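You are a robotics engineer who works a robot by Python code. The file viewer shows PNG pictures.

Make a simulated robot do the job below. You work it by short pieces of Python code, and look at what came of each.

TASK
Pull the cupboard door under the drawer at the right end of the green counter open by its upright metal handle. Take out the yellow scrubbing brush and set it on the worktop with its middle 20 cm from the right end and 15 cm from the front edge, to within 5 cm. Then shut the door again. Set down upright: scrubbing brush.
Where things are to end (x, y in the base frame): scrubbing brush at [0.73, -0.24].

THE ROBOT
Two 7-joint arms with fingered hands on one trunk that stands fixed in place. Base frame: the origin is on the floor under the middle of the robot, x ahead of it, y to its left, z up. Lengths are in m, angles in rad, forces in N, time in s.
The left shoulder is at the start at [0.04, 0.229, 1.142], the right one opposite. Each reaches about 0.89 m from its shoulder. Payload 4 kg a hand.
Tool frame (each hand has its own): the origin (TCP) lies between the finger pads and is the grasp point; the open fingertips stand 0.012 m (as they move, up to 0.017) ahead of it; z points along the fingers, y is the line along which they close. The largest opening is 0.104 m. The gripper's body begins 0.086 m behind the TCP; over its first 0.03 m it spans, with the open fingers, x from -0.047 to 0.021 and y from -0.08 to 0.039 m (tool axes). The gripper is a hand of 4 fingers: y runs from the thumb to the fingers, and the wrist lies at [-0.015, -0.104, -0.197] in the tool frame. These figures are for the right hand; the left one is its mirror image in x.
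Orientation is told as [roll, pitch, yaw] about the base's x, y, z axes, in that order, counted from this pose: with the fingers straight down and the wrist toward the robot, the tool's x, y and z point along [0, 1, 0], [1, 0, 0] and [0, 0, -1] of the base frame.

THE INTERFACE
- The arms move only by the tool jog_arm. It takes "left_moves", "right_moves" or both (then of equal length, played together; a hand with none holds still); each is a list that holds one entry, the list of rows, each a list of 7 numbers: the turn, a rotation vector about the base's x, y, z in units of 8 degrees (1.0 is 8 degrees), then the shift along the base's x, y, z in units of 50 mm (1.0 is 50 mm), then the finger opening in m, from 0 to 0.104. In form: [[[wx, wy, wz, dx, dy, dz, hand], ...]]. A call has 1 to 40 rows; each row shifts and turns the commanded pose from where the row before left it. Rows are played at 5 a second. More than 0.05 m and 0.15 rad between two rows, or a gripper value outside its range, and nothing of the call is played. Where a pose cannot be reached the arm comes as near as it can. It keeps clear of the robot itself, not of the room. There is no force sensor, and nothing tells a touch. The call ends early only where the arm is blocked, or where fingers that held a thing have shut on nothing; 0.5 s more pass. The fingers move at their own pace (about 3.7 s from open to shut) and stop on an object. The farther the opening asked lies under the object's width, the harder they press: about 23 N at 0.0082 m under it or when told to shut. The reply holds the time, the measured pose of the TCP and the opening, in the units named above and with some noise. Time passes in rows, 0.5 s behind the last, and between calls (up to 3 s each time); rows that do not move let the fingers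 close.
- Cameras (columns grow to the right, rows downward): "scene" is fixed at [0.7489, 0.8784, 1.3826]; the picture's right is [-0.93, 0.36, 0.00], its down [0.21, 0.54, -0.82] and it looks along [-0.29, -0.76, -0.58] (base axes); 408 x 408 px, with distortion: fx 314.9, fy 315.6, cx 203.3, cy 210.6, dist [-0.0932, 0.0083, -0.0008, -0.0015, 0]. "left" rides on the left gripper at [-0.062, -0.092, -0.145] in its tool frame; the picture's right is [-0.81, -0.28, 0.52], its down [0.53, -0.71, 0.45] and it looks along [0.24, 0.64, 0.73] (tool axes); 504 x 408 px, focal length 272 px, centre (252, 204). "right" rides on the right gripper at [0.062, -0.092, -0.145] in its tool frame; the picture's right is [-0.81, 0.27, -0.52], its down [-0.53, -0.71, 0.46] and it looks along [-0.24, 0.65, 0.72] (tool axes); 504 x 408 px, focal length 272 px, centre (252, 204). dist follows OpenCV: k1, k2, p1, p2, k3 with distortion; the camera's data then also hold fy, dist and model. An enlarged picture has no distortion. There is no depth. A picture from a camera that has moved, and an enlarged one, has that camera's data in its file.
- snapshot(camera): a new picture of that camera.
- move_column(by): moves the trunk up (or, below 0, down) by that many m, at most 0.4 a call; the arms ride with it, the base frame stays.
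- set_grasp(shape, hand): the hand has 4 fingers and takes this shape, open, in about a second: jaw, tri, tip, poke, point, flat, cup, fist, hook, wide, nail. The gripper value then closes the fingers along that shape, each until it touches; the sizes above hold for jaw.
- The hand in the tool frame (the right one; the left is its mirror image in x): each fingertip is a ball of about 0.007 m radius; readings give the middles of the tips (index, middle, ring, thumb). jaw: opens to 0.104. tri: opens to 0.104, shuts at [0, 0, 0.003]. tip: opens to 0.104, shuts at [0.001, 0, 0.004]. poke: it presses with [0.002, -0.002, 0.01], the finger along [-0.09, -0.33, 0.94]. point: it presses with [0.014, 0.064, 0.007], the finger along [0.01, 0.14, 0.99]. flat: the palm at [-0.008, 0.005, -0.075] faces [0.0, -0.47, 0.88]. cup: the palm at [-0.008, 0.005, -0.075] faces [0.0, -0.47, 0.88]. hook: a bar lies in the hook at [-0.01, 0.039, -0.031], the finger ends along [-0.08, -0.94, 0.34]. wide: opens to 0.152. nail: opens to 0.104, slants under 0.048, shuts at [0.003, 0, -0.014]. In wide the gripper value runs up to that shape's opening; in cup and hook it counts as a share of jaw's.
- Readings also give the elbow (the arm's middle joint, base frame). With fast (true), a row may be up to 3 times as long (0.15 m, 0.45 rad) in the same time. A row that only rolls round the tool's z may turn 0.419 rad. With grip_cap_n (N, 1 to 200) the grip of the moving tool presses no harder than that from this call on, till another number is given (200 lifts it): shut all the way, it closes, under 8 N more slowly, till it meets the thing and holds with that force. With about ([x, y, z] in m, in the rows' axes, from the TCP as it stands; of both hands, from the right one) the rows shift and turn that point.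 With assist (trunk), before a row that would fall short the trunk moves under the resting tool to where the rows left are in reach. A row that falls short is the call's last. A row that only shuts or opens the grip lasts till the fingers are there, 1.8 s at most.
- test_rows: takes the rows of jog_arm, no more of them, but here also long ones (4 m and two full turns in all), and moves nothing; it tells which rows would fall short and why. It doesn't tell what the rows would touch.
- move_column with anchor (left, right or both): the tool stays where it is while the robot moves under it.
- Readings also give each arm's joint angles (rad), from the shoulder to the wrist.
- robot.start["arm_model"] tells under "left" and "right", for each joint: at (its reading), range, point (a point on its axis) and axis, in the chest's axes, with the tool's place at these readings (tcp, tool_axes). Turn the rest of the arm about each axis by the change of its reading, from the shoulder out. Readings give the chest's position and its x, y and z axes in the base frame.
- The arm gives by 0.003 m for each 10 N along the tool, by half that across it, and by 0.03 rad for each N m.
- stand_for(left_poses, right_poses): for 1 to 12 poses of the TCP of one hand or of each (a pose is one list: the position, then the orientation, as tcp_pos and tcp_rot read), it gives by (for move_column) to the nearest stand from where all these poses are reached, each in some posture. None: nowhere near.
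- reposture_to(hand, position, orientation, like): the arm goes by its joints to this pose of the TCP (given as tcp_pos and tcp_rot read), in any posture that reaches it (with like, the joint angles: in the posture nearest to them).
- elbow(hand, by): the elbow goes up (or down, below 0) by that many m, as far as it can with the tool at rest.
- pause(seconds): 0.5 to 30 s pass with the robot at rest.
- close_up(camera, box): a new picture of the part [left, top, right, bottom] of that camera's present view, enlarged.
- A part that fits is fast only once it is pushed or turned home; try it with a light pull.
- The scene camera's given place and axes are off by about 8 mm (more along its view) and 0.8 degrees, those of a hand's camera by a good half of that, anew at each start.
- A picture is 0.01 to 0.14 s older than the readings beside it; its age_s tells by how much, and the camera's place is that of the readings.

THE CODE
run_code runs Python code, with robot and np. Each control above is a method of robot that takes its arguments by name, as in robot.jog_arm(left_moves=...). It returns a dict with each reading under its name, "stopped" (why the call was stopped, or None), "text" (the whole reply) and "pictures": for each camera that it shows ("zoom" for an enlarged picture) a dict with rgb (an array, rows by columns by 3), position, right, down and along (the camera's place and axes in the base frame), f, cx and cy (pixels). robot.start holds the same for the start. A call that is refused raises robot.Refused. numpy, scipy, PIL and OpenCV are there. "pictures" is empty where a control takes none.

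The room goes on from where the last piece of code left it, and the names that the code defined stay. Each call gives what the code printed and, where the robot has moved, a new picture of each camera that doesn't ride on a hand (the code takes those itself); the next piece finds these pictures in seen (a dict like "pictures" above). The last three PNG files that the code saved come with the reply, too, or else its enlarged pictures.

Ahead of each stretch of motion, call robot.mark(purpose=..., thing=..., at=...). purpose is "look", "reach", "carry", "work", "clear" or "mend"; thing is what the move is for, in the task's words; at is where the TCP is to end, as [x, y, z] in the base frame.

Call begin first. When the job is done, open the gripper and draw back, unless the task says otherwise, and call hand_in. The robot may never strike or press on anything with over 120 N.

Request:
begin()

```text
The code runs in /workdir/runs/start0.
time: 0.0
left_tcp_pos: [0.5398, 0.2689, 1.1382]
left_tcp_rot: [0.005, -0.002, 0.005]
left_gripper_width: 0.1035
left_shape: jaw
left_fingertips: [[-0.0057, 0.0575, 0.003], [0.0108, 0.0598, 0.0042], [0.0276, 0.06, 0.0003], [0.0005, -0.0593, 0.0023]]
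left_joint angles: [1.58, 0.991, -0.967, 1.922, 1.267, -1.716, 0.808]
left_elbow: [0.2501, 0.504, 1.1588]
right_tcp_pos: [0.5619, -0.1262, 1.0927]
right_tcp_rot: [0.001, -0.001, 0.001]
right_gripper_width: 0.1036
right_shape: jaw
right_fingertips: [[0.006, 0.0576, 0.0024], [-0.0114, 0.059, 0.0037], [-0.0274, 0.0586, -0.0003], [-0.0008, -0.0597, 0.0022]]
right_joint angles: [1.588, 0.588, -1.127, 1.883, -2.066, 1.772, -2.025]
right_elbow: [0.3419, -0.3982, 1.1599]
trunk travel left (down, up): [-0.347, 0.16]
chest position: [0.0177, -0.0133, 1.1424]
chest axes: [[0.9999, 0.0005, -0.0143], [-0.0004, 0.9999, 0.012], [0.0143, -0.012, 0.9998]]
at 0 s; pictures: scene
```

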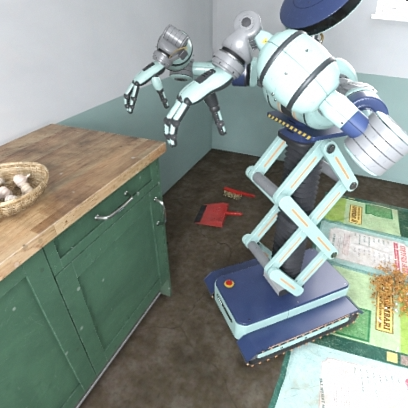

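```python
import json
from PIL import Image
def save(p,name):
    Image.fromarray(np.asarray(p['rgb']).astype(np.uint8)).save(name)
print(robot.start.keys())
print(robot.start['text'])
print(json.dumps(robot.start['arm_model'],default=str)[:4000])
s=robot.start['pictures']['scene']
print({k:v for k,v in s.items() if k!='rgb'})
r=robot.close_up(camera='scene',box=[0,90,230,320]); z=r['pictures']['zoom']; save(z,'z1.png'); print({k:v for k,v in z.items() if k!='rgb'}, z['rgb'].shape)
P={}
P['z1']=z
for c in ['left','right']:
    r=robot.snapshot(camera=c); p=r['pictures'][c]; save(p,c+'.png'); P[c+'0']=p
    print({k:v for k,v in p.items() if k!='rgb'})
```

```text
dict_keys(['stopped', 'text', 'time', 'left_tcp_pos', 'left_tcp_rot', 'left_gripper_width', 'left_shape', 'left_fingertips', 'left_joint angles', 'left_elbow', 'right_tcp_pos', 'right_tcp_rot', 'right_gripper_width', 'right_shape', 'right_fingertips', 'right_joint angles', 'right_elbow', 'trunk travel left (down, up)', 'chest position', 'chest axes', 'pictures', 'arm_model'])
time: 0.0
left_tcp_pos: [0.5398, 0.2689, 1.1382]
left_tcp_rot: [0.005, -0.002, 0.005]
left_gripper_width: 0.1035
left_shape: jaw
left_fingertips: [[-0.0057, 0.0575, 0.003], [0.0108, 0.0598, 0.0042], [0.0276, 0.06, 0.0003], [0.0005, -0.0593, 0.0023]]
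left_joint angles: [1.58, 0.991, -0.967, 1.922, 1.267, -1.716, 0.808]
left_elbow: [0.2501, 0.504, 1.1588]
right_tcp_pos: [0.5619, -0.1262, 1.0927]
right_tcp_rot: [0.001, -0.001, 0.001]
right_gripper_width: 0.1036
right_shape: jaw
right_fingertips: [[0.006, 0.0576, 0.0024], [-0.0114, 0.059, 0.0037], [-0.0274, 0.0586, -0.0003], [-0.0008, -0.0597, 0.0022]]
right_joint angles: [1.588, 0.588, -1.127, 1.883, -2.066, 1.772, -2.025]
right_elbow: [0.3419, -0.3982, 1.1599]
trunk travel left (down, up): [-0.347, 0.16]
chest position: [0.0177, -0.0133, 1.1424]
chest axes: [[0.9999, 0.0005, -0.0143], [-0.0004, 0.9999, 0.012], [0.0143, -0.012, 0.9998]]
{"left": {"at": [1.57987, 0.99222, -0.96744, 1.92213, 1.26624, -1.71514, 0.80861], "range": [[-1.15192, 2.96706], [-0.40143, 2.56563], [-2.56563, 2.56563], [0.03491, 2.51327], [-2.86234, 2.86234], [-2.00713, 2.00713], [-3.00197, 3.00197]], "point": [[0.0238, 0.1716, -0.0038], [0.0238, 0.2426, -0.0047], [0.0803, 0.3291, -0.0044], [0.2328, 0.5175, 0.0141], [0.3005, 0.4657, 0.0761], [0.3963, 0.3145, 0.1945], [0.4306, 0.3138, 0.1515]], "axis": [[-0.0002, -0.9999, 0.012], [-0.0233, 0.012, 0.9997], [-0.5469, -0.8372, -0.0027], [0.494, -0.3201, -0.8084], [-0.4464, 0.7045, -0.5517], [-0.5636, -0.7003, -0.4381], [-0.6236, 0.0129, 0.7816]], "slides": [false, false, false, false, false, false, false], "tcp": [0.5062, 0.2962, 0.0005], "tool_axes": [[-0.0025, 0.9998, -0.0186], [0.9996, 0.003, 0.0276], [0.0276, -0.0185, -0.9994]]}, "right": {"at": [1.58842, 0.58835, -1.12783, 1.88251, -2.06612, 1.77238, -2.02528], "range": [[-1.15192, 2.96706], [-0.40143, 2.56563], [-2.56563, 2.56563], [0.03491, 2.51327], [-2.86234, 2.86234], [-2.00713, 2.00713], [-3.00197, 3.00197]], "point": [[0.0237, -0.1442, -0.0001], [0.0237, -0.2152, 0.0008], [0.1097, -0.2725,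 0.0042], [0.325, -0.3833, 0.0255], [0.3747, -0.3024, 0.0713], [0.4196, -0.1114, 0.158], [0.454, -0.1124, 0.1152]], "axis": [[-0.0002, -0.9999, 0.012], [0.0319, -0.012, -0.9994], [0.8314, -0.5547, 0.0332], [-0.2666, -0.3457, 0.8996], [0.2091, 0.8905, 0.4042], [-0.7011, 0.4247, -0.5729], [0.6261, -0.018, -0.7795]], "slides": [false, false, false, false, false, false, false], "tcp": [0.53, -0.1009, -0.0362], "tool_axes": [[-0.0011, 0.9997, -0.0239], [0.9995, 0.0018, 0.0307], [0.0308, -0.0239, -0.9992]]}}
{'position': array([0.7489, 0.8784, 1.3826]), 'right': array([-0.9326,  0.3609,  0.    ]), 'down': array([ 0.2085,  0.5389, -0.8161]), 'along': array([-0.2945, -0.7611, -0.5779]), 'f': 314.9, 'cx': 203.3, 'cy': 210.6, 'fy': 315.6, 'dist': array([-0.0932,  0.0083, -0.0008, -0.0015,  0.    ]), 'model': 'radial', 'age_s': 0.032}
{'position': array([0.7489, 0.8784, 1.3826]), 'right': array([-0.9326,  0.3609,  0.    ]), 'down': array([ 0.2085,  0.5389, -0.8161]), 'along': array([-0.2945, -0.7611, -0.5779]), 'f': 531.0, 'cx': 361.6, 'cy': 213.7, 'age_s': 0.032} (408, 408, 3)
{'position': array([0.4488, 0.2051, 1.2838]), 'right': array([-0.272 , -0.8085, -0.5219]), 'down': array([-0.7145,  0.533 , -0.4532]), 'along': array([ 0.6445,  0.2496, -0.7227]), 'f': 271.7, 'cx': 252.0, 'cy': 204.0, 'age_s': 0.044}
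{'position': array([ 0.4705, -0.064 ,  1.2367]), 'right': array([ 0.2754, -0.8102,  0.5175]), 'down': array([-0.7105, -0.5341, -0.4582]), 'along': array([ 0.6476, -0.2415, -0.7227]), 'f': 271.7, 'cx': 252.0, 'cy': 204.0, 'age_s': 0.047}
at 0 s; pictures: z1.png, left.png, right.png
```

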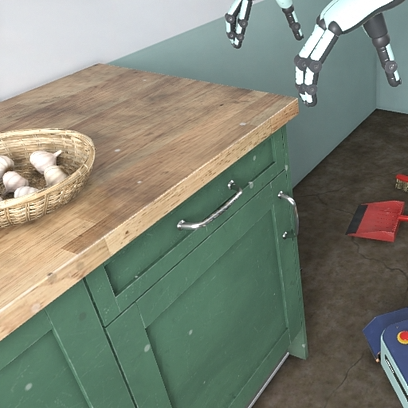

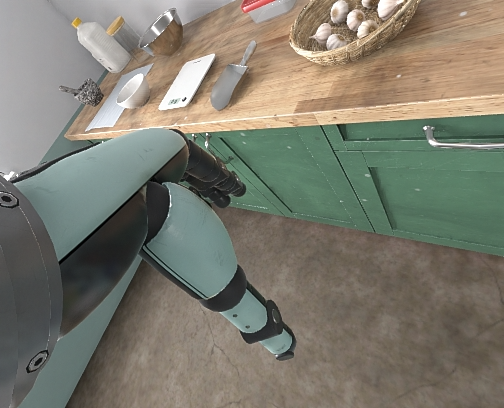

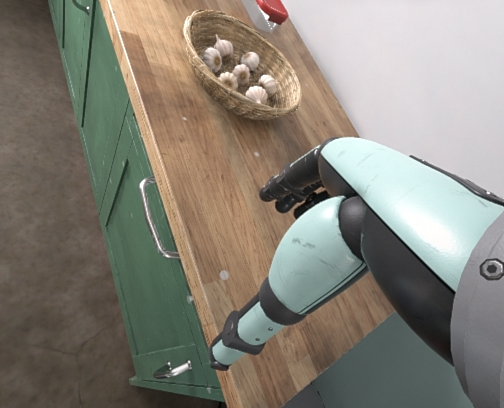

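```python
def cu(cam,box,name):
    r=robot.close_up(camera=cam,box=box); z=r['pictures']['zoom']; P[name]=z
    im=Image.fromarray(np.asarray(z['rgb']).astype(np.uint8)); im=im.resize((im.width*2,im.height*2),Image.LANCZOS); im.save(name+'.png'); print(name,z['rgb'].shape,z['f'],z['cx'],z['cy']); return z
cu('scene',[110,135,200,245],'s_h')
cu('right',[120,320,240,408],'r_h')
cu('left',[304,90,504,270],'l_d')
```

```text
s_h (408, 408, 3) 1157.9 383.6 280.6
r_h (408, 504, 3) 1141.0 554.4 -448.8
l_d (408, 504, 3) 615.8 -67.2 258.4
at 0 s; pictures: s_h.png, r_h.png, l_d.png
```

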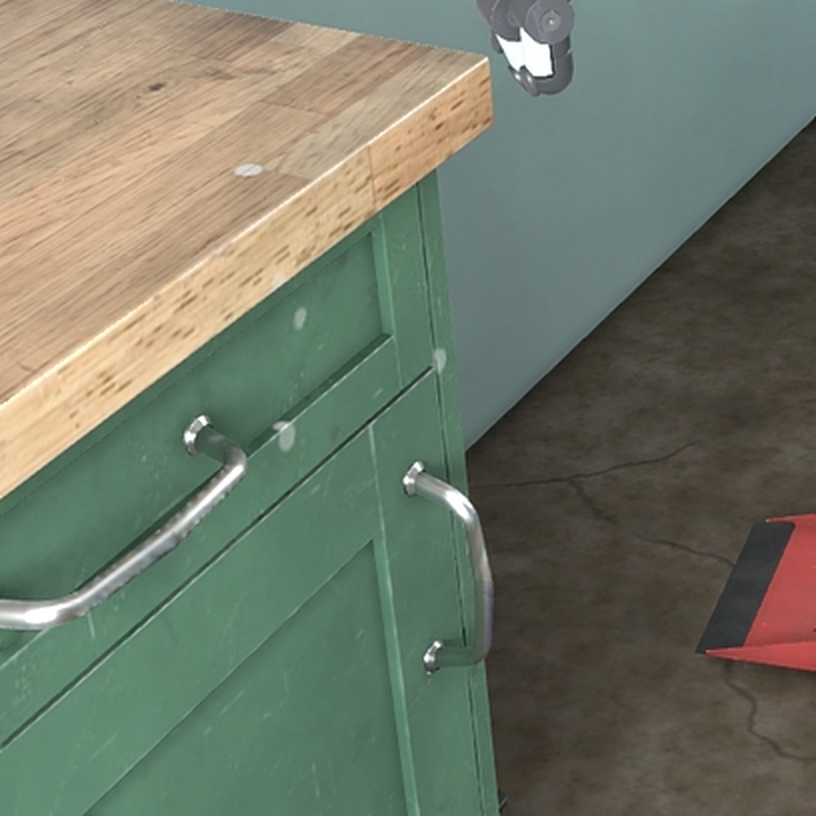

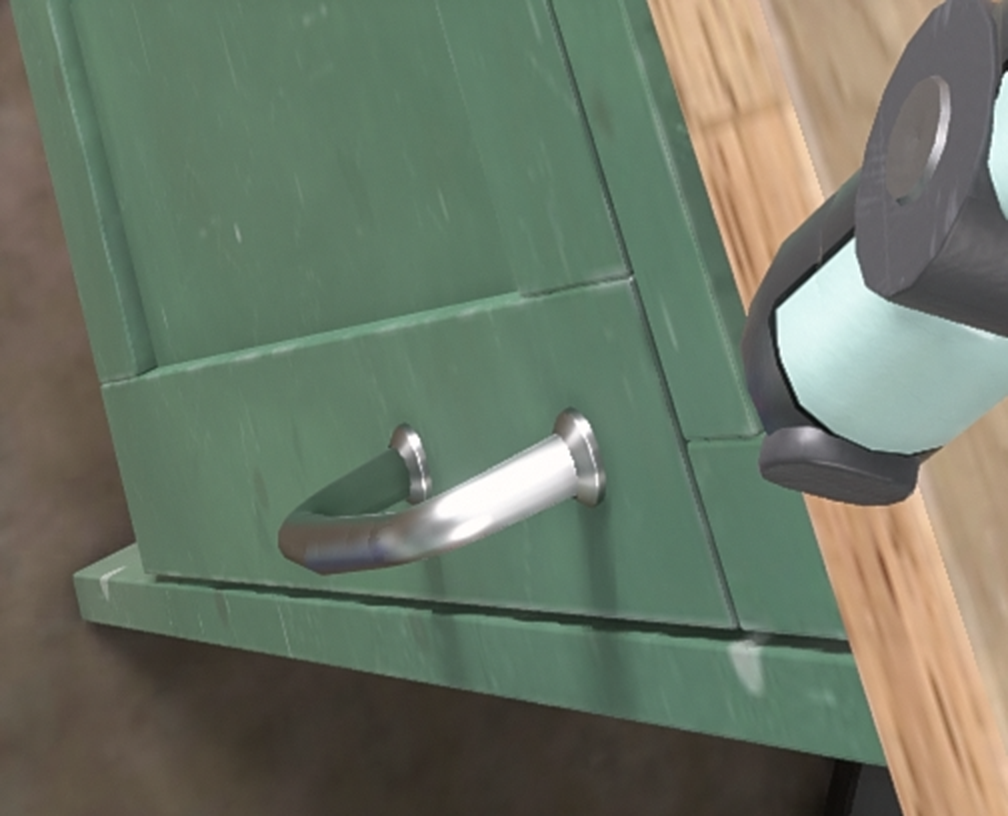

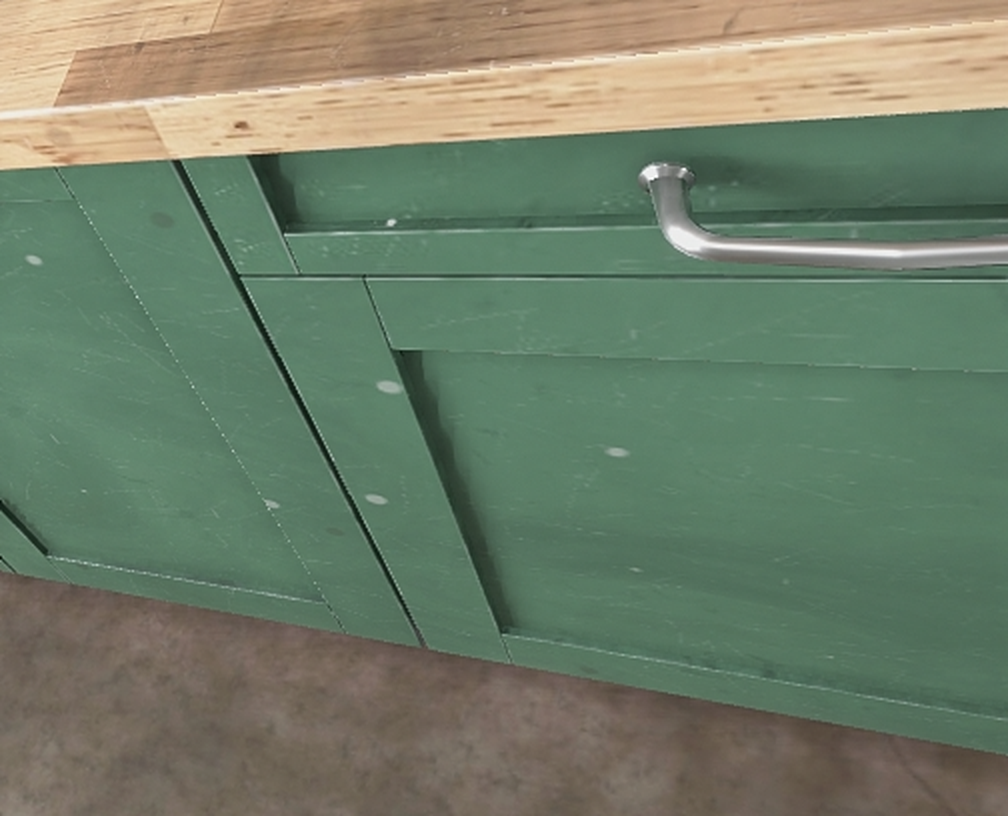

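```python
import cv2
def ray(p,u,v):
    if 'dist' in p and p.get('dist') is not None:
        K=np.array([[p['f'],0,p['cx']],[0,p.get('fy',p['f']),p['cy']],[0,0,1]])
        x,y=cv2.undistortPoints(np.array([[[u,v]]],float),K,np.array(p['dist'],float))[0,0]
    else:
        x=(u-p['cx'])/p['f'];y=(v-p['cy'])/p['f']
    d=np.array(p['along'])+x*np.array(p['right'])+y*np.array(p['down'])
    return np.array(p['position'],float),d/np.linalg.norm(d)
def r2(n,u,v): return ray(P[n],u/2,v/2)
def tri(*rs):
    A=np.zeros((3,3));b=np.zeros(3)
    for o,d in rs:
        M=np.eye(3)-np.outer(d,d);A+=M;b+=M@o
    x=np.linalg.solve(A,b)
    return x.round(4),[round(float(np.linalg.norm(np.cross(x-o,d))),4) for o,d in rs]
def onplane(r,n,c):
    o,d=r;n=np.array(n,float);t=(c-n@o)/(n@d);return (o+t*d).round(4)
def proj(p,X):
    X=np.atleast_2d(X)-p['position'];z=X@p['along'];x=X@p['right']/z;y=X@p['down']/z
    if p.get('dist') is not None:
        k1,k2,p1,p2,k3=p['dist'];r=x*x+y*y;f=1+k1*r+k2*r*r
        x,y=x*f+2*p1*x*y+p2*(r+2*x*x),y*f+p1*(r+2*y*y)+2*p2*x*y
    return np.c_[p['f']*x+p['cx'],p.get('fy',p['f'])*y+p['cy']]
P['s0']=s
print('top foot',tri(r2('s_h',413,479),r2('r_h',582,456)))
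print('bot foot',tri(r2('s_h',433,657),r2('r_h',411,464)))
print('door TR',tri(r2('s_h',434,368),r2('r_h',738,629)))
print('door panel TR',tri(r2('s_h',374,540),r2('r_h',522,297)))
print('drawer L foot',tri(ray(P['z1'],181,224),r2('l_d',667,177),ray(P['right0'],155,180)))
print('door TL',tri(ray(P['z1'],104,327),r2('l_d',241,277)))
print('spot',tri(r2('s_h',248,170),ray(P['right0'],224,275)))
cu('scene',[0,200,200,408],'s_d')
cu('right',[60,60,240,280],'r_d')
cu('right',[200,230,420,408],'r_e')
```

```text
top foot (array([ 0.545 , -0.2566,  0.6428]), [0.0128, 0.0128])
bot foot (array([ 0.5453, -0.2549,  0.5123]), [0.0134, 0.0134])
door TR (array([ 0.5204, -0.2849,  0.697 ]), [0.0127, 0.0127])
door panel TR (array([ 0.5744, -0.235 ,  0.6207]), [0.0118, 0.0118])
drawer L foot (array([ 0.7858, -0.0126,  0.7883]), [0.0136, 0.012, 0.0025])
door TL (array([0.9372, 0.1384, 0.7159]), [0.0108, 0.0108])
spot (array([ 0.6233, -0.1713,  0.8954]), [0.012, 0.012])
s_d (408, 408, 3) 570.2 406.5 19.6
r_d (408, 504, 3) 503.8 441.2 267.1
r_e (408, 504, 3) 622.4 119.1 -59.3
at 0 s; pictures: s_d.png, r_d.png, r_e.png
```

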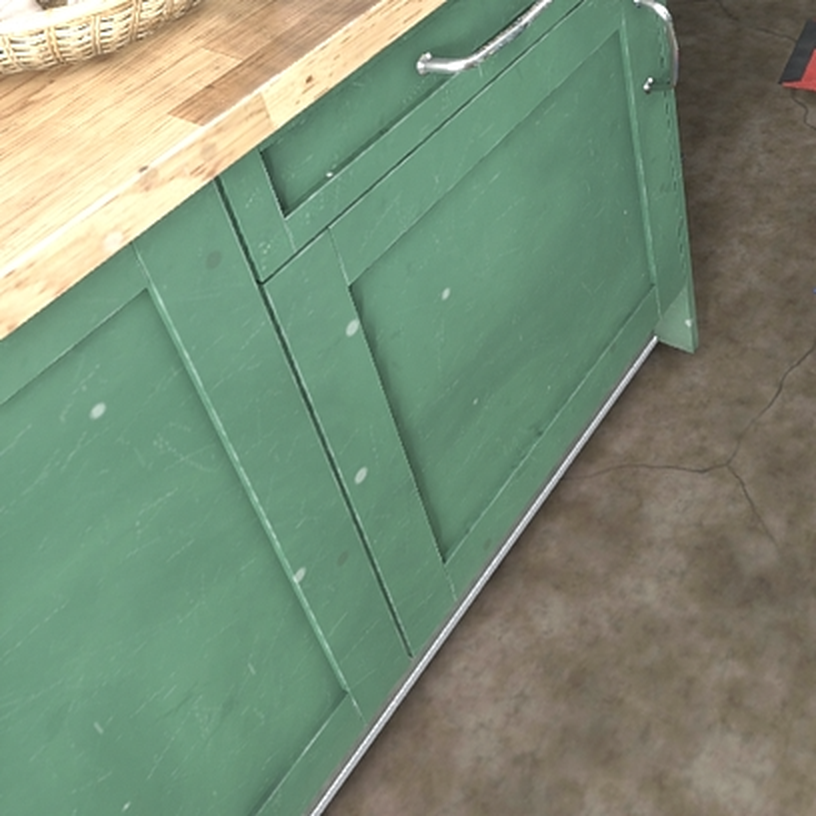

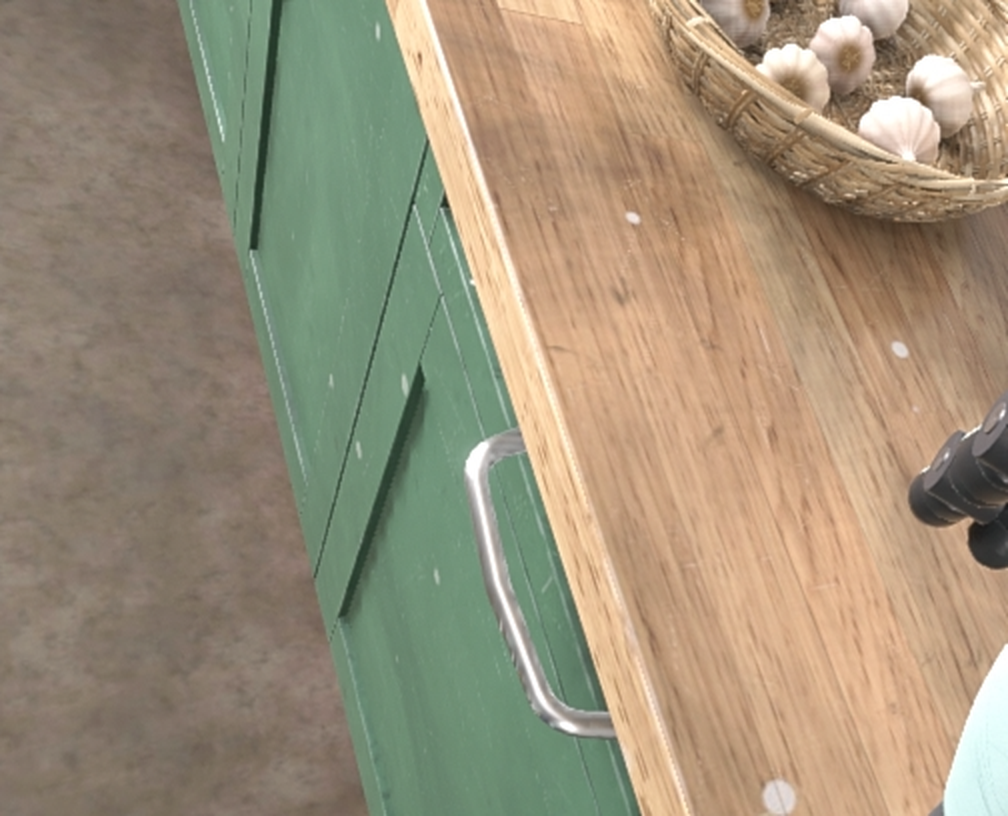

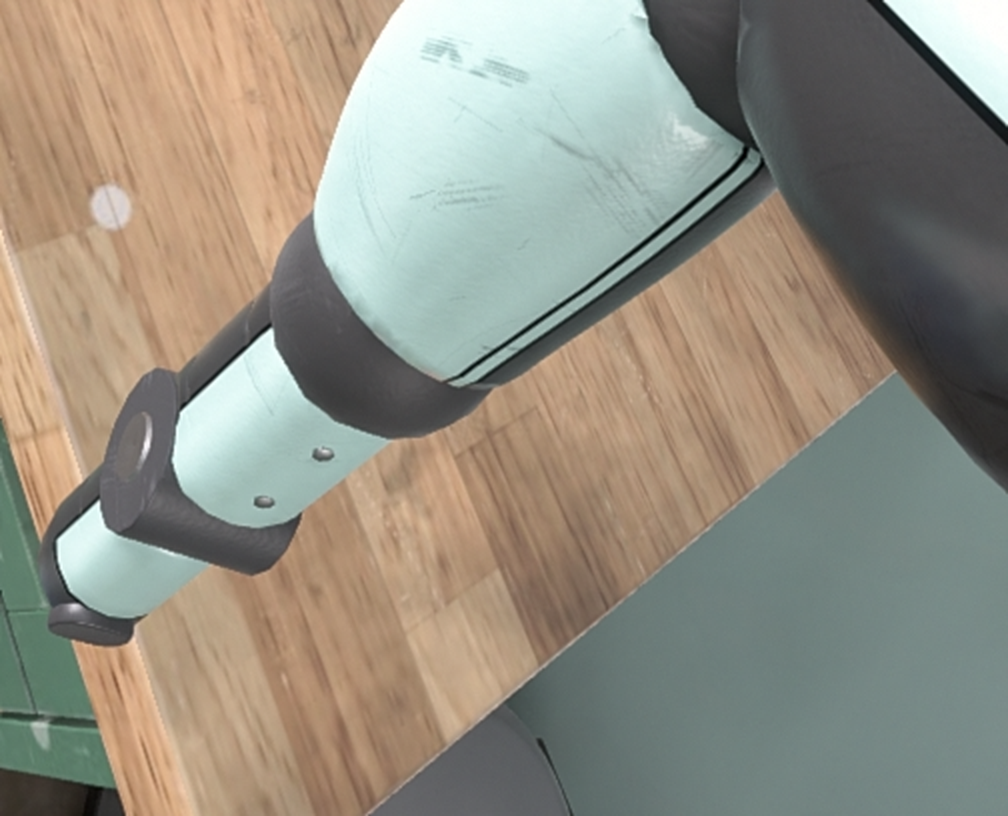

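```python
from scipy.spatial.transform import Rotation as Rot
R0=np.array([[0,1,0],[1,0,0],[0,0,-1]],float).T
def rpy2R(r): return Rot.from_euler('xyz',r).as_matrix()@R0
def R2rpy(R): return Rot.from_matrix(R@R0.T).as_euler('xyz')
st=robot.start
from PIL import ImageDraw
def tips(st,h): return np.array(st[h+'_tcp_pos'])+np.array(st[h+'_fingertips'])@rpy2R(st[h+'_tcp_rot']).T
def overlay(name,pts,out,scale=2,col='red'):
    p=P[name];im=Image.fromarray(np.asarray(p['rgb']).astype(np.uint8));im=im.resize((im.width*scale,im.height*scale),Image.LANCZOS);d=ImageDraw.Draw(im)
    uv=proj(p,np.array(pts))*scale
    for u,v in uv: d.ellipse([u-3,v-3,u+3,v+3],outline=col)
    im.save(out);return uv
cu('scene',[112,60,184,132],'s_r');cu('scene',[155,85,235,165],'s_l')
print(overlay('s_r',tips(st,'right'),'s_r.png'));print(overlay('s_l',tips(st,'left'),'s_l.png'))
print(overlay('right0',tips(st,'right'),'r0.png'))
```

```text
s_r (408, 408, 3) 1697.0 508.7 832.9
s_l (408, 408, 3) 1571.9 245.7 635.5
[[176.10991018 519.47047699]
 [161.45252998 507.64103036]
 [151.53682331 478.35717814]
 [569.69663856 469.524951  ]]
[[105.0380148  498.24767967]
 [116.50234429 533.35142208]
 [137.30180062 544.71607609]
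 [630.91231638 432.17959993]]
[[531.16717481 385.77556627]
 [564.23367522 408.14866049]
 [600.45840846 425.23125144]
 [443.03976526 708.27817067]]
at 0 s; pictures: s_r.png, s_l.png, r0.png
```

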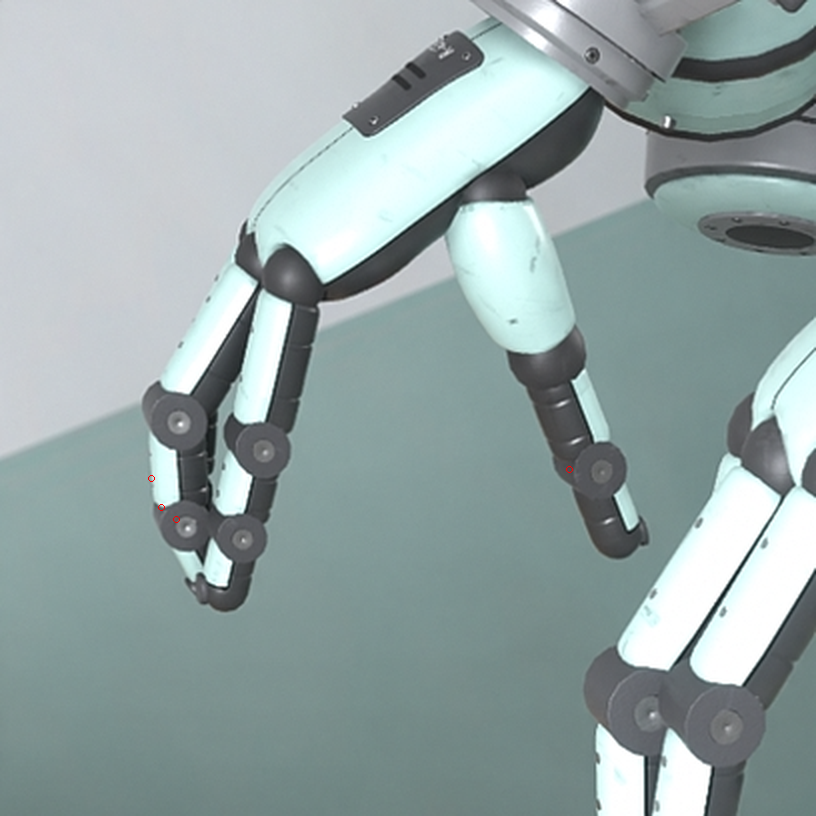

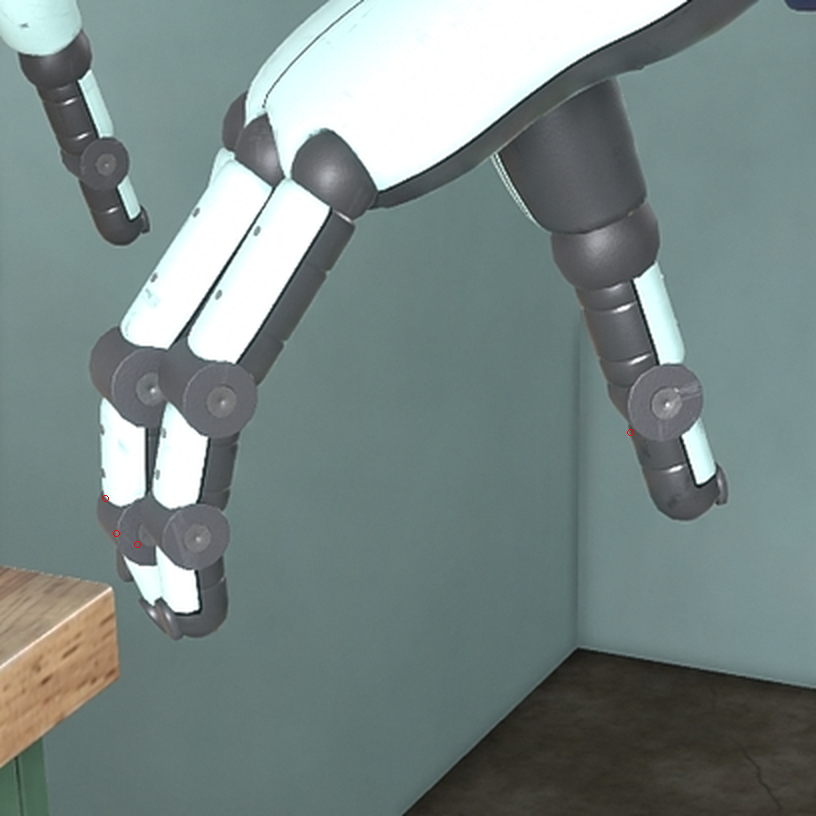

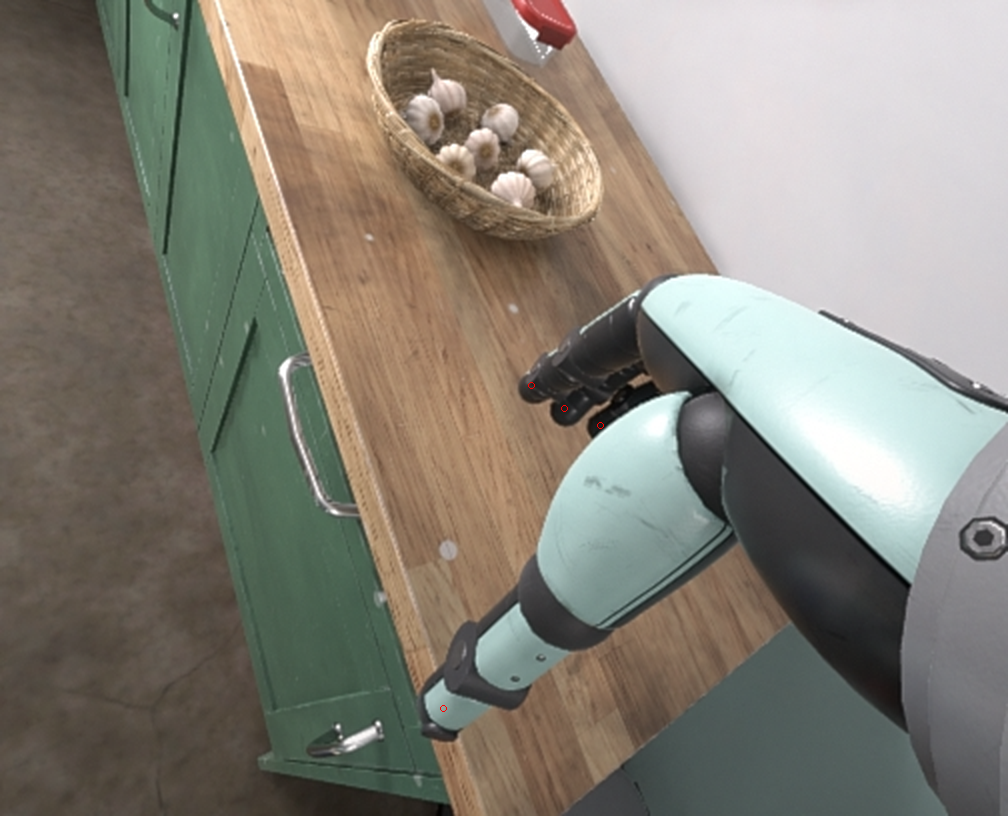

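```python
from scipy.optimize import least_squares
obs={
'A':[('s_h',413,479),('r_h',582,456)],'B':[('s_h',433,657),('r_h',411,464)],
'C':[('s_h',434,368),('r_h',738,629)],'D':[('s_h',374,540),('r_h',522,297)],
'E':[('s_d',262,284),('l_d',241,277),('r_d',414,205)],'F':[('s_d',411,656),('l_d',424,647),('r_d',315,578)],
'G':[('s_d',349,286),('l_d',393,350),('r_d',420,365)],'H':[('s_d',444,565),('l_d',502,633),('r_d',339,615)],
'S1':[('s_d',352,328),('l_d',388,387),('r_d',405,384)],'S2':[('s_d',361,476),('l_d',376,499),('r_d',359,450)],
'S3':[('s_d',445,294),('l_d',617,452),('r_d',437,577)],'S4':[('s_d',97,411),('l_d',33,260),('r_d',378,32)],
'S5':[('s_d',300,575),('l_d',271,504),('r_d',331,381)],'S6':[('s_d',329,175),('l_d',391,222),('r_d',471,282)],
'T':[('s_h',248,170),('r_d',779,797),('r_e',110,207)],'FL':[('s_d',694,351),('r_h',75,574)],
}
tr=tips(st,'right');tl=tips(st,'left')
known=[('s_r',226,589,tr[0]),('s_r',618,536,tr[3]),('s_l',198,609,tl[2]),('s_l',682,488,tl[3]),('right0',534,387,tr[0]),('right0',566,410,tr[1])]
def camof(n): return {'s':0,'z':0,'l':1,'r':2}[n[0]]
def corr(p,c):
    M=np.c_[p['right'],p['down'],p['along']];M2=M@Rot.from_rotvec(c[:3]).as_matrix()
    q=dict(p);q['right'],q['down'],q['along']=M2.T;q['position']=np.array(p['position'])+M@c[3:6];return q
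names=list(obs)
X0=np.array([tri(*[r2(*o) for o in obs[n]])[0] for n in names])
def res(v):
    C=v[:18].reshape(3,6);X=v[18:].reshape(-1,3);r=[];D=dict(zip(names,X))
    for n in names:
        for im,u,w in obs[n]:
            p=corr(P[im],C[camof(im)]);r+=list((proj(p,D[n])[0]-[u/2,w/2])/p['f']/0.0015)
    for im,u,w,x in known:
        p=corr(P[im],C[camof(im)]);r+=list((proj(p,x)[0]-[u/2,w/2])/p['f']/(0.0015 if im[0]=='s' else 0.007))
    for i,k in enumerate([1,.6,.6]): r+=list(C[i,:3]/(0.012*k))+list(C[i,3:]/(0.008*k))
    for a,b in [('A','B'),('E','F'),('G','H')]: r+=list((D[a]-D[b])[:2]/0.002)
    for a,b in [('C','E'),('D','G')]: r.append((D[a]-D[b])[2]/0.002)
    r.append(D['FL'][2]/0.004)
    return np.array(r)
sol=least_squares(res,np.r_[np.zeros(18),X0.ravel()])
CC=sol.x[:18].reshape(3,6);print(CC.round(4),sol.cost,len(sol.fun))
D=dict(zip(names,sol.x[18:].reshape(-1,3)))
for n in names:print(n,D[n].round(4))
def rc(n,u,v,sc=2): return ray(corr(P[n],CC[camof(n)]),u/sc,v/sc)
e=D['E']-D['C'];print(np.degrees(np.arctan2(e[1],e[0])),np.linalg.norm(e))
print('corner',onplane(rc('s_h',488,57),[0,0,1],D['T'][2]),onplane(rc('z1',99,63,1),[0,0,1],D['T'][2]))
```

```text
[[ 0.0128 -0.0085  0.0059 -0.0066 -0.0029 -0.0024]
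 [ 0.0021  0.0051  0.0042  0.002   0.0021 -0.0003]
 [-0.0113 -0.0011 -0.0041 -0.0001 -0.0032 -0.0006]] 10.720847758460726 125
A [ 0.549  -0.2554  0.6674]
B [ 0.5489 -0.2553  0.5384]
C [ 0.5255 -0.2822  0.7209]
D [ 0.5764 -0.234   0.647 ]
E [0.9409 0.1293 0.7203]
F [0.9416 0.1308 0.1565]
G [0.8908 0.0797 0.6486]
H [0.8914 0.08   0.2208]
S1 [0.8981 0.0881 0.6086]
S2 [0.928  0.1172 0.4487]
S3 [0.8224 0.0014 0.5347]
S4 [1.0455 0.2221 0.7269]
S5 [0.9895 0.1785 0.4184]
S6 [0.8793 0.0629 0.761 ]
T [ 0.6265 -0.1725  0.9113]
FL [ 0.522  -0.2848  0.0017]
44.73277123220696 0.584712415522326
corner [ 0.482  -0.2643  0.9113] [ 0.9182 -0.7091  0.9113]
at 0 s; pictures: none, as the robot has not moved
```

```python
ang=np.radians(44.73);E=np.array([np.cos(ang),np.sin(ang),0]);N=np.array([-np.sin(ang),np.cos(ang),0]);Z=np.array([0,0,1.])
O=np.array([0.5255,-0.2822,0])
def cab(x): x=np.array(x)-O;return np.array([x@E,x@N,x@Z]).T.round(4)
def wor(e,n,z): return O+e*E+n*N+z*Z
for n in names: print(n,cab(D[n]))
ce=E@D['A']
for uv in [(450,495),(470,520),(483,575),(486,610),(480,650),(476,590),(493,590)]: print(uv,cab(onplane(rc('s_h',*uv),E,ce)))
cu('scene',[190,100,408,380],'s_b')
```

```text
A [0.0356 0.0024 0.6674]
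B [0.0356 0.0026 0.5384]
C [0.     0.     0.7209]
D [ 0.0701 -0.0016  0.647 ]
E [5.847e-01 1.000e-04 7.203e-01]
F [0.5863 0.0006 0.1565]
G [0.5142 0.     0.6486]
H [ 5.149e-01 -2.000e-04  2.208e-01]
S1 [0.5253 0.0008 0.6086]
S2 [5.670e-01 5.000e-04 4.487e-01]
S3 [ 0.4105 -0.0075  0.5347]
S4 [ 0.7243 -0.0077  0.7269]
S5 [0.6539 0.0007 0.4184]
S6 [ 0.4942 -0.0038  0.761 ]
T [0.149  0.0069 0.9113]
FL [-0.0043  0.0006  0.0017]
(450, 495) [0.0356 0.027  0.6625]
(470, 520) [0.0356 0.0389 0.6483]
(483, 575) [0.0356 0.0442 0.611 ]
(486, 610) [0.0356 0.0439 0.5857]
(480, 650) [0.0355 0.0369 0.554 ]
(476, 590) [0.0355 0.0383 0.5986]
(493, 590) [0.0355 0.0501 0.6019]
s_b (408, 408, 3) 428.8 94.4 158.7
at 0 s; pictures: s_b.png
```

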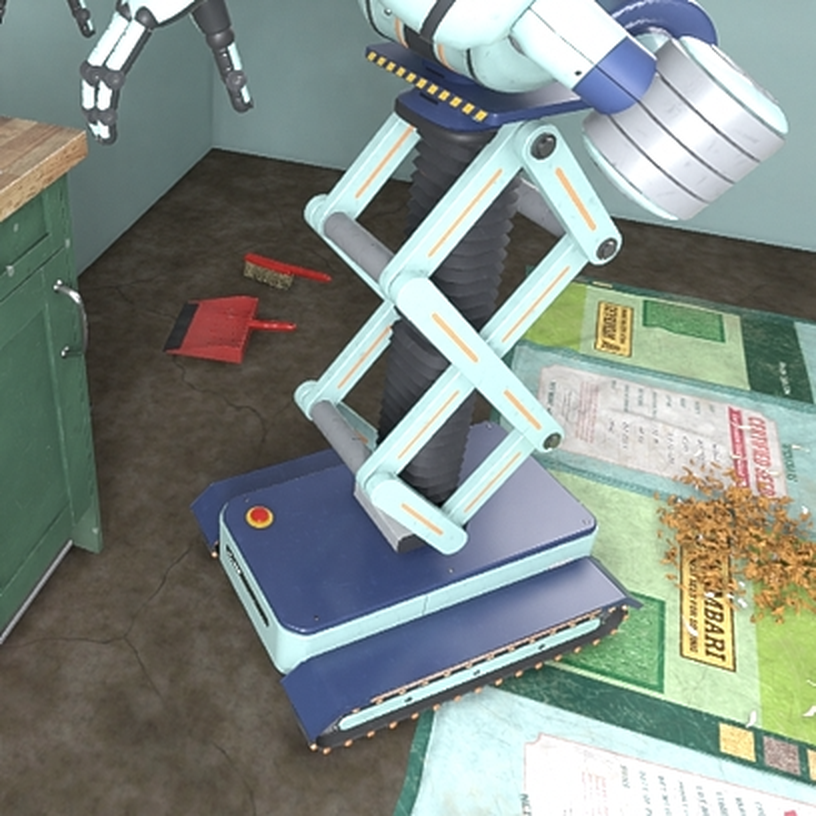

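```python
def mir(r): return r[0]*[1,-1,1],r[1]*[1,-1,1]
print('fender tip',tri(rc('s_b',313,742),mir(rc('s_b',191,505))))
print('fender top',tri(rc('s_b',336,712),mir(rc('s_b',211,483))))
print('body corner',tri(rc('s_b',283,627),mir(rc('s_b',222,510))))
print('knee up',tri(rc('s_b',409,298),mir(rc('s_b',318,212))))
print('knee low',tri(rc('s_b',380,486),mir(rc('s_b',306,393))))
print('plate',tri(rc('s_b',488,113),mir(rc('s_b',367,48))))
AM=st['arm_model']
def fk(h,q,chest=None,axes=None):
    m=AM[h];Rm=np.eye(3);t=np.zeros(3);pts=[];axs=[]
    for i in range(7):
        p=np.array(m['point'][i]);a=np.array(m['axis'][i]);a=a/np.linalg.norm(a)
        pts.append(Rm@p+t);axs.append(Rm@a)
        Ri=Rot.from_rotvec(a*(q[i]-m['at'][i])).as_matrix()
        t=Rm@(p-Ri@p)+t;Rm=Rm@Ri
    pos=Rm@np.array(m['tcp'])+t;Rt=Rm@np.array(m['tool_axes']).T
    A=np.array(axes if axes is not None else st['chest axes']).T;c=np.array(chest if chest is not None else st['chest position'])
    return A@pos+c,A@Rt,np.array(pts)@A.T+c,np.array(axs)@A.T
for h in ['left','right']:
    p,Rr,pts,axs=fk(h,st[h+'_joint angles']);print(p,R2rpy(Rr));print(pts.round(3));print(((pts-p)@Rr).round(3)[4:],(axs@Rr).round(3)[4:])
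```

```text
fender tip (array([0.3273, 0.2648, 0.0837]), [0.0003, 0.0003])
fender top (array([0.2875, 0.2594, 0.1354]), [0.0019, 0.0019])
body corner (array([0.3185, 0.132 , 0.1975]), [0.0026, 0.0026])
knee up (array([0.1731, 0.1239, 0.7873]), [0.0014, 0.0014])
knee low (array([0.1678, 0.1185, 0.4428]), [0.001, 0.001])
plate (array([0.1131, 0.1309, 1.0241]), [0.0007, 0.0007])
[0.52359612 0.28260215 1.13931667] [-0.00632112 -0.01263782  0.00157858]
[[0.041 0.158 1.14 ]
 [0.041 0.229 1.14 ]
 [0.098 0.316 1.141]
 [0.251 0.504 1.159]
 [0.319 0.451 1.22 ]
 [0.417 0.299 1.335]
 [0.45  0.298 1.292]]
[[ 0.168 -0.203 -0.084]
 [ 0.015 -0.104 -0.197]
 [ 0.015 -0.071 -0.153]] [[ 0.715 -0.459  0.527]
 [-0.691 -0.577  0.435]
 [-0.    -0.602 -0.799]]
[ 0.54702671 -0.11310019  1.09752952] [-0.01087797 -0.01673744  0.00281064]
[[ 0.041 -0.157  1.14 ]
 [ 0.041 -0.228  1.14 ]
 [ 0.128 -0.286  1.142]
 [ 0.343 -0.397  1.159]
 [ 0.393 -0.316  1.205]
 [ 0.439 -0.126  1.293]
 [ 0.473 -0.127  1.25 ]]
[[-0.204 -0.152 -0.107]
 [-0.015 -0.104 -0.197]
 [-0.015 -0.071 -0.153]] [[ 0.88   0.223 -0.418]
 [ 0.439 -0.718  0.541]
 [-0.     0.602  0.799]]
at 0 s; pictures: none, as the robot has not moved
```

```python
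from scipy.spatial.transform import Slerp
cur=dict(st)
def upd(r):
    global cur
    cur={**cur,**{k:v for k,v in r.items() if k!='pictures'}};return r
def pose(h): return np.array(cur[h+'_tcp_pos'],float),rpy2R(cur[h+'_tcp_rot'])
def rows_from(p0,Rm0,seq):
    rows=[];p,Rm=p0,Rm0
    for q,Rq,g in seq:
        w=Rot.from_matrix(Rq@Rm.T).as_rotvec()/np.radians(8)
        rows.append([float(x) for x in w]+[float(x) for x in (q-p)/0.05]+[float(g)]);p,Rm=q,Rq
    return rows
def ease(n,a=0.25):
    t=(np.arange(n)+0.5)/n;v=np.minimum(1,np.minimum(t,1-t)/a+0.1);return np.cumsum(v)/v.sum()
def line(p0,Ra,g0,p1,Rb,g1,n=None,dp=0.035,dr=0.11):
    a=Rot.from_matrix(Rb@Ra.T).as_rotvec()
    if n is None: n=int(np.ceil(1.3*max(np.linalg.norm(p1-p0)/dp,np.linalg.norm(a)/dr,1)))
    return [(p0+(p1-p0)*t,Rot.from_rotvec(a*t).as_matrix()@Ra,g0+(g1-g0)*t) for t in ease(n)]
def RL(psi,phi):
    psi,phi=np.radians([psi,phi]);z=np.array([np.cos(phi)*np.cos(psi),np.cos(phi)*np.sin(psi),-np.sin(phi)]);y=np.array([-np.sin(psi),np.cos(psi),0]);return np.c_[np.cross(y,z),y,z]
def Rz(d): return Rot.from_euler('z',d,degrees=True).as_matrix()
Rt=np.array(st['chest axes']).T;U,_,Vt=np.linalg.svd(Rt);Rt=U@Vt
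def FK(h,q,dz=0):
    p,Rm,pts,axs=fk(h,q);o=np.array([0,0,dz]);return Rt@(p+o),Rt@Rm,(pts+o)@Rt.T,axs@Rt.T
for h in ['left','right']: p,Rm,_,_=FK(h,st[h+'_joint angles']);print(p,R2rpy(Rm))
lo,hi=np.array(AM['left']['range']).T
def IK(h,p,Rm,q0,dz=0,w=0.01):
    def f(q):
        a,b,_,_=FK(h,q,dz);return np.r_[(a-p),0.2*Rot.from_matrix(b@Rm.T).as_rotvec(),w*0.2*(q-q0),w*0.2*((2*q-lo-hi)/(hi-lo))**5]
    s_=least_squares(f,np.clip(q0,lo+.021,hi-.021),bounds=(lo+.02,hi-.02));return s_.x,np.linalg.norm(s_.fun[:6])
bar=wor(0.0356,0.044,0.603);hinge=wor(0.586,-0.008,0.603);print(bar,hinge)
DZ=-0.30
def arc(th,al,phi=15): 
    Rm=RL(-45.27-th+al,phi);return hinge+Rz(-th)@(bar-hinge),Rm
pg,Rg=arc(0,-10)
pre=pg-0.08*RL(-55,0)[:,2]
pl,Rl=pose('left')
seq=line(pl,Rl,0.1035,pre-[0,0,DZ],Rg,0.06)
q=np.array(st['left_joint angles'])
for p,Rm,g in seq: q,er=IK('left',p,Rm,q)
print(len(seq),q.round(2),er,FK('left',q,DZ)[2][[3,5]].round(3))
for th in range(0,91,10):
    p,Rm=arc(th,-10+th*0.3);q,er=IK('left',p,Rm,q,DZ);print(th,p.round(3),q.round(2),round(er,4),FK('left',q,DZ)[2][[3,5]].round(2).tolist())
tseq=seq+[(arc(th,-10+th*.3)[0]-[0,0,DZ],arc(th,-10+th*.3)[1],0.06) for th in range(0,86,5)]
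print(robot.test_rows(left_moves=[rows_from(pl,Rl,tseq)])['text'])
```

```text
[0.53973487 0.26919409 1.1350243 ] [0.00570503 0.00164186 0.00196246]
[ 0.56270949 -0.12596585  1.08815971] [ 0.00116577 -0.00247229  0.00314497]
[ 0.51982561 -0.22588694  0.603     ] [0.94744275 0.12452388 0.603     ]
19 [ 0.38  0.09 -1.15  2.01 -0.69 -1.2   2.37] 6.8669093653431765e-06 [[ 0.188  0.226  0.524]
 [ 0.273 -0.056  0.64 ]]
0 [ 0.52  -0.226  0.603] [ 0.49 -0.11 -1.12  1.7  -0.69 -1.11  2.41] 0.0 [[0.22, 0.16, 0.55], [0.32, -0.13, 0.64]]
10 [ 0.465 -0.146  0.603] [ 0.37  0.17 -1.1   2.07 -0.56 -1.07  2.3 ] 0.0 [[0.19, 0.26, 0.52], [0.28, -0.02, 0.64]]
20 [ 0.426 -0.059  0.603] [ 0.27  0.51 -1.02  2.33 -0.39 -0.91  2.27] 0.0 [[0.15, 0.37, 0.54], [0.26, 0.09, 0.64]]
30 [0.402 0.035 0.603] [ 0.14  0.89 -0.82  2.44 -0.24 -0.58  2.33] 0.0 [[0.1, 0.48, 0.62], [0.25, 0.2, 0.64]]
40 [0.395 0.131 0.603] [-0.18  1.19 -0.43  2.36 -0.08 -0.11  2.37] 0.0 [[0.05, 0.54, 0.7], [0.27, 0.31, 0.64]]
50 [0.404 0.227 0.603] [-0.47  1.41 -0.11  2.11  0.13  0.36  2.31] 0.0001 [[0.05, 0.56, 0.78], [0.3, 0.42, 0.64]]
60 [0.43  0.32  0.603] [-0.16  1.43 -0.31  1.74 -0.07  0.8   2.54] 0.0001 [[0.07, 0.56, 0.78], [0.35, 0.53, 0.64]]
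70 [0.472 0.407 0.603] [ 0.41  1.23 -0.61  1.2  -0.36  1.29  2.75] 0.0001 [[0.13, 0.54, 0.73], [0.42, 0.62, 0.64]]
80 [0.528 0.485 0.603] [ 1.07  0.86 -0.92  0.19 -0.64  1.86  2.6 ] 0.0201 [[0.27, 0.47, 0.74], [0.48, 0.69, 0.65]]
90 [0.597 0.552 0.603] [ 1.16  0.88 -0.94  0.18 -0.72  1.72  2.6 ] 0.1008 [[0.28, 0.47, 0.76], [0.48, 0.7, 0.69]]
left hand would fall short: row 36, 37 (row 36: the arm is stretched; short by 0.026 m and 0.035 rad; no clear posture reaches the last pose from here; with assist the robot looks for a place from which the rows are in reach)
left fingertips at the last pose, as now bent (base frame): [[0.61, 0.493, 0.907], [0.612, 0.495, 0.891], [0.617, 0.503, 0.875], [0.505, 0.544, 0.902]]
at 0 s; pictures: scene
```

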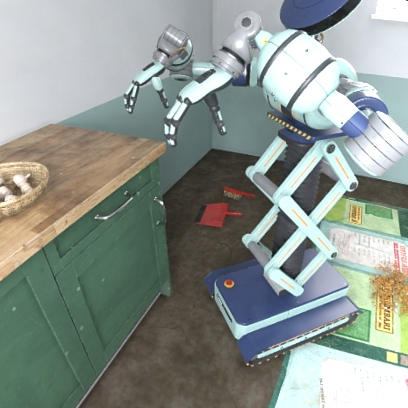

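```python
def segd(a,b,c,d):
    t=np.linspace(0,1,25)[:,None];A=a+(b-a)*t;B=c+(d-c)*t;return np.linalg.norm(A[:,None]-B[None],axis=2).min()
def knee(dz):
    v=0.172+dz/4;x=np.sqrt(0.24**2-v*v)+0.005;z=0.27+3*v;return np.array([x,-.13,z]),np.array([x,.12,z])
def clr(h,q,dz):
    p,Rm,pts,_=FK(h,q,dz);k=knee(dz)
    return min(segd(pts[3],pts[5],*k)-0.05,segd(pts[5],p,*k)-0.045,segd(pts[1],pts[3],*k)-0.055)-0.028
for dz in [-0.1,-0.2,-0.3,-0.34]:
  for phi in [20,30,40]:
    pg,Rg=arc(0,-15,phi);pre=pg-0.08*RL(-55,0)[:,2]
    seq=line(pl,Rl,0.1035,pre-[0,0,dz],Rg,0.06,n=8);q=np.array(st['left_joint angles'])
    for p,Rm,g in seq: q,er=IK('left',p,Rm,q)
    out=[];ers=[]
    for th in range(0,81,10):
        p,Rm=arc(th,-15+30*(th/75)**2,phi);q,er=IK('left',p,Rm,q,dz);out.append(round(clr('left',q,dz),3));ers.append(er)
        if th==10: qq=q.copy()
    print(dz,phi,out,np.round(ers,3)[[0,-2,-1]],qq.round(2),q.round(2))
pr,Rr=pose('right')
for x in [0.30,0.26,0.22,0.18]:
    print(x,robot.test_rows(right_moves=[rows_from(pr,Rr,line(pr,Rr,.1,np.array([0.45,-0.05,0.79]),Rz(90)@Rr,.1,n=6)+[(np.array([x,0,0.79]),Rz(90)@Rr,.1)])])['text'][:260])
```

```text
-0.1 20 [np.float64(-0.074), np.float64(-0.045), np.float64(-0.004), np.float64(0.063), np.float64(0.129), np.float64(0.186), np.float64(0.254), np.float64(0.23), np.float64(0.241)] [0.    0.001 0.058] [ 0.15  0.16 -0.99  1.58 -0.85 -0.48  2.5 ] [ 0.77  0.78 -0.94  0.19 -0.53  1.51  2.3 ]
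-0.1 30 [np.float64(-0.048), np.float64(-0.035), np.float64(-0.007), np.float64(0.047), np.float64(0.12), np.float64(0.184), np.float64(0.254), np.float64(0.263), np.float64(0.244)] [0.   0.   0.04] [ 0.32  0.23 -1.19  1.66 -0.59 -0.76  2.35] [ 0.83  0.79 -1.11  0.19 -0.48  1.46  2.21]
-0.1 40 [np.float64(-0.007), np.float64(-0.007), np.float64(0.001), np.float64(0.035), np.float64(0.109), np.float64(0.18), np.float64(0.254), np.float64(0.278), np.float64(0.246)] [0.    0.    0.021] [ 0.49  0.23 -1.34  1.7  -0.39 -1.    2.26] [ 0.89  0.79 -1.31  0.19 -0.39  1.41  2.12]
-0.2 20 [np.float64(-0.063), np.float64(-0.045), np.float64(-0.015), np.float64(0.04), np.float64(0.096), np.float64(0.15), np.float64(0.225), np.float64(0.266), np.float64(0.242)] [0.    0.    0.027] [ 0.33  0.26 -1.13  1.88 -0.54 -0.8   2.34] [ 0.93  0.84 -1.1   0.19 -0.44  1.67  2.42]
-0.2 30 [np.float64(-0.017), np.float64(-0.014), np.float64(0.004), np.float64(0.041), np.float64(0.093), np.float64(0.15), np.float64(0.225), np.float64(0.273), np.float64(0.245)] [0.    0.    0.011] [ 0.51  0.28 -1.26  1.93 -0.36 -1.04  2.27] [ 1.    0.84 -1.28  0.19 -0.4   1.63  2.33]
-0.2 40 [np.float64(0.026), np.float64(0.021), np.float64(0.028), np.float64(0.046), np.float64(0.09), np.float64(0.149), np.float64(0.225), np.float64(0.275), np.float64(0.263)] [0. 0. 0.] [ 0.67  0.26 -1.37  1.94 -0.19 -1.25  2.22] [ 1.11  1.   -1.64  0.52 -0.2   1.39  2.26]
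-0.3 20 [np.float64(-0.021), np.float64(-0.01), np.float64(0.024), np.float64(0.057), np.float64(0.094), np.float64(0.14), np.float64(0.217), np.float64(0.261), np.float64(0.242)] [0.    0.    0.003] [ 0.55  0.28 -1.18  2.1  -0.32 -1.09  2.28] [ 1.11  0.89 -1.17  0.22 -0.44  1.79  2.56]
-0.3 30 [np.float64(0.026), np.float64(0.026), np.float64(0.051), np.float64(0.069), np.float64(0.095), np.float64(0.14), np.float64(0.217), np.float64(0.261), np.float64(0.256)] [0. 0. 0.] [ 0.72  0.27 -1.27  2.12 -0.15 -1.3   2.23] [ 1.13  1.08 -1.33  0.6  -0.39  1.53  2.54]
-0.3 40 [np.float64(0.073), np.float64(0.071), np.float64(0.08), np.float64(0.083), np.float64(0.096), np.float64(0.14), np.float64(0.217), np.float64(0.261), np.float64(0.259)] [0. 0. 0.] [ 0.92  0.24 -1.37  2.1   0.04 -1.48  2.25] [ 1.04  1.18 -1.12  0.85  2.52 -1.37 -0.55]
-0.34 20 [np.float64(-0.002), np.float64(0.007), np.float64(0.045), np.float64(0.074), np.float64(0.102), np.float64(0.145), np.float64(0.22), np.float64(0.255), np.float64(0.246)] [0. 0. 0.] [ 0.64  0.26 -1.18  2.16 -0.24 -1.19  2.27] [ 1.12  1.01 -1.17  0.45 -0.42  1.71  2.67]
-0.34 30 [np.float64(0.044), np.float64(0.046), np.float64(0.073), np.float64(0.091), np.float64(0.104), np.float64(0.145), np.float64(0.22), np.float64(0.255), np.float64(0.253)] [0. 0. 0.] [ 0.82  0.25 -1.26  2.17 -0.06 -1.4   2.24] [ 1.12  1.13 -1.16  0.71  2.63 -1.53 -0.48]
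-0.34 40 [np.float64(0.099), np.float64(0.099), np.float64(0.106), np.float64(0.109), np.float64(0.107), np.float64(0.145), np.float64(0.22), np.float64(0.255), np.float64(0.255)] [0. 0. 0.] [ 1.06  0.23 -1.38  2.14  0.16 -1.55  2.3 ] [ 1.16  1.23 -1.21  0.91  2.54 -1.38 -0.49]
0.3 right hand would fall short: row 5, 6, 7 (row 5: joint 7 at its end (1 is at the shoulder); short by 0.043 m and 0.244 rad; another posture of the arm reaches the last pose; with assist the robot looks for a place from which the rows are in reach)
right finger
0.26 right hand would fall short: row 5, 6, 7 (row 5: joint 7 at its end (1 is at the shoulder); short by 0.043 m and 0.244 rad; another posture of the arm reaches the last pose; with assist the robot looks for a place from which the rows are in reach)
right finger
0.22 right hand would fall short: row 5, 6, 7 (row 5: joint 7 at its end (1 is at the shoulder); short by 0.043 m and 0.244 rad; another posture of the arm reaches the last pose; with assist the robot looks for a place from which the rows are in reach)
right finger
0.18 right hand would fall short: row 5, 6, 7 (row 5: joint 7 at its end (1 is at the shoulder); short by 0.043 m and 0.244 rad; no clear posture reaches the last pose from here; with assist the robot looks for a place from which the rows are in reach)
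right finger
at 0 s; pictures: scene
```

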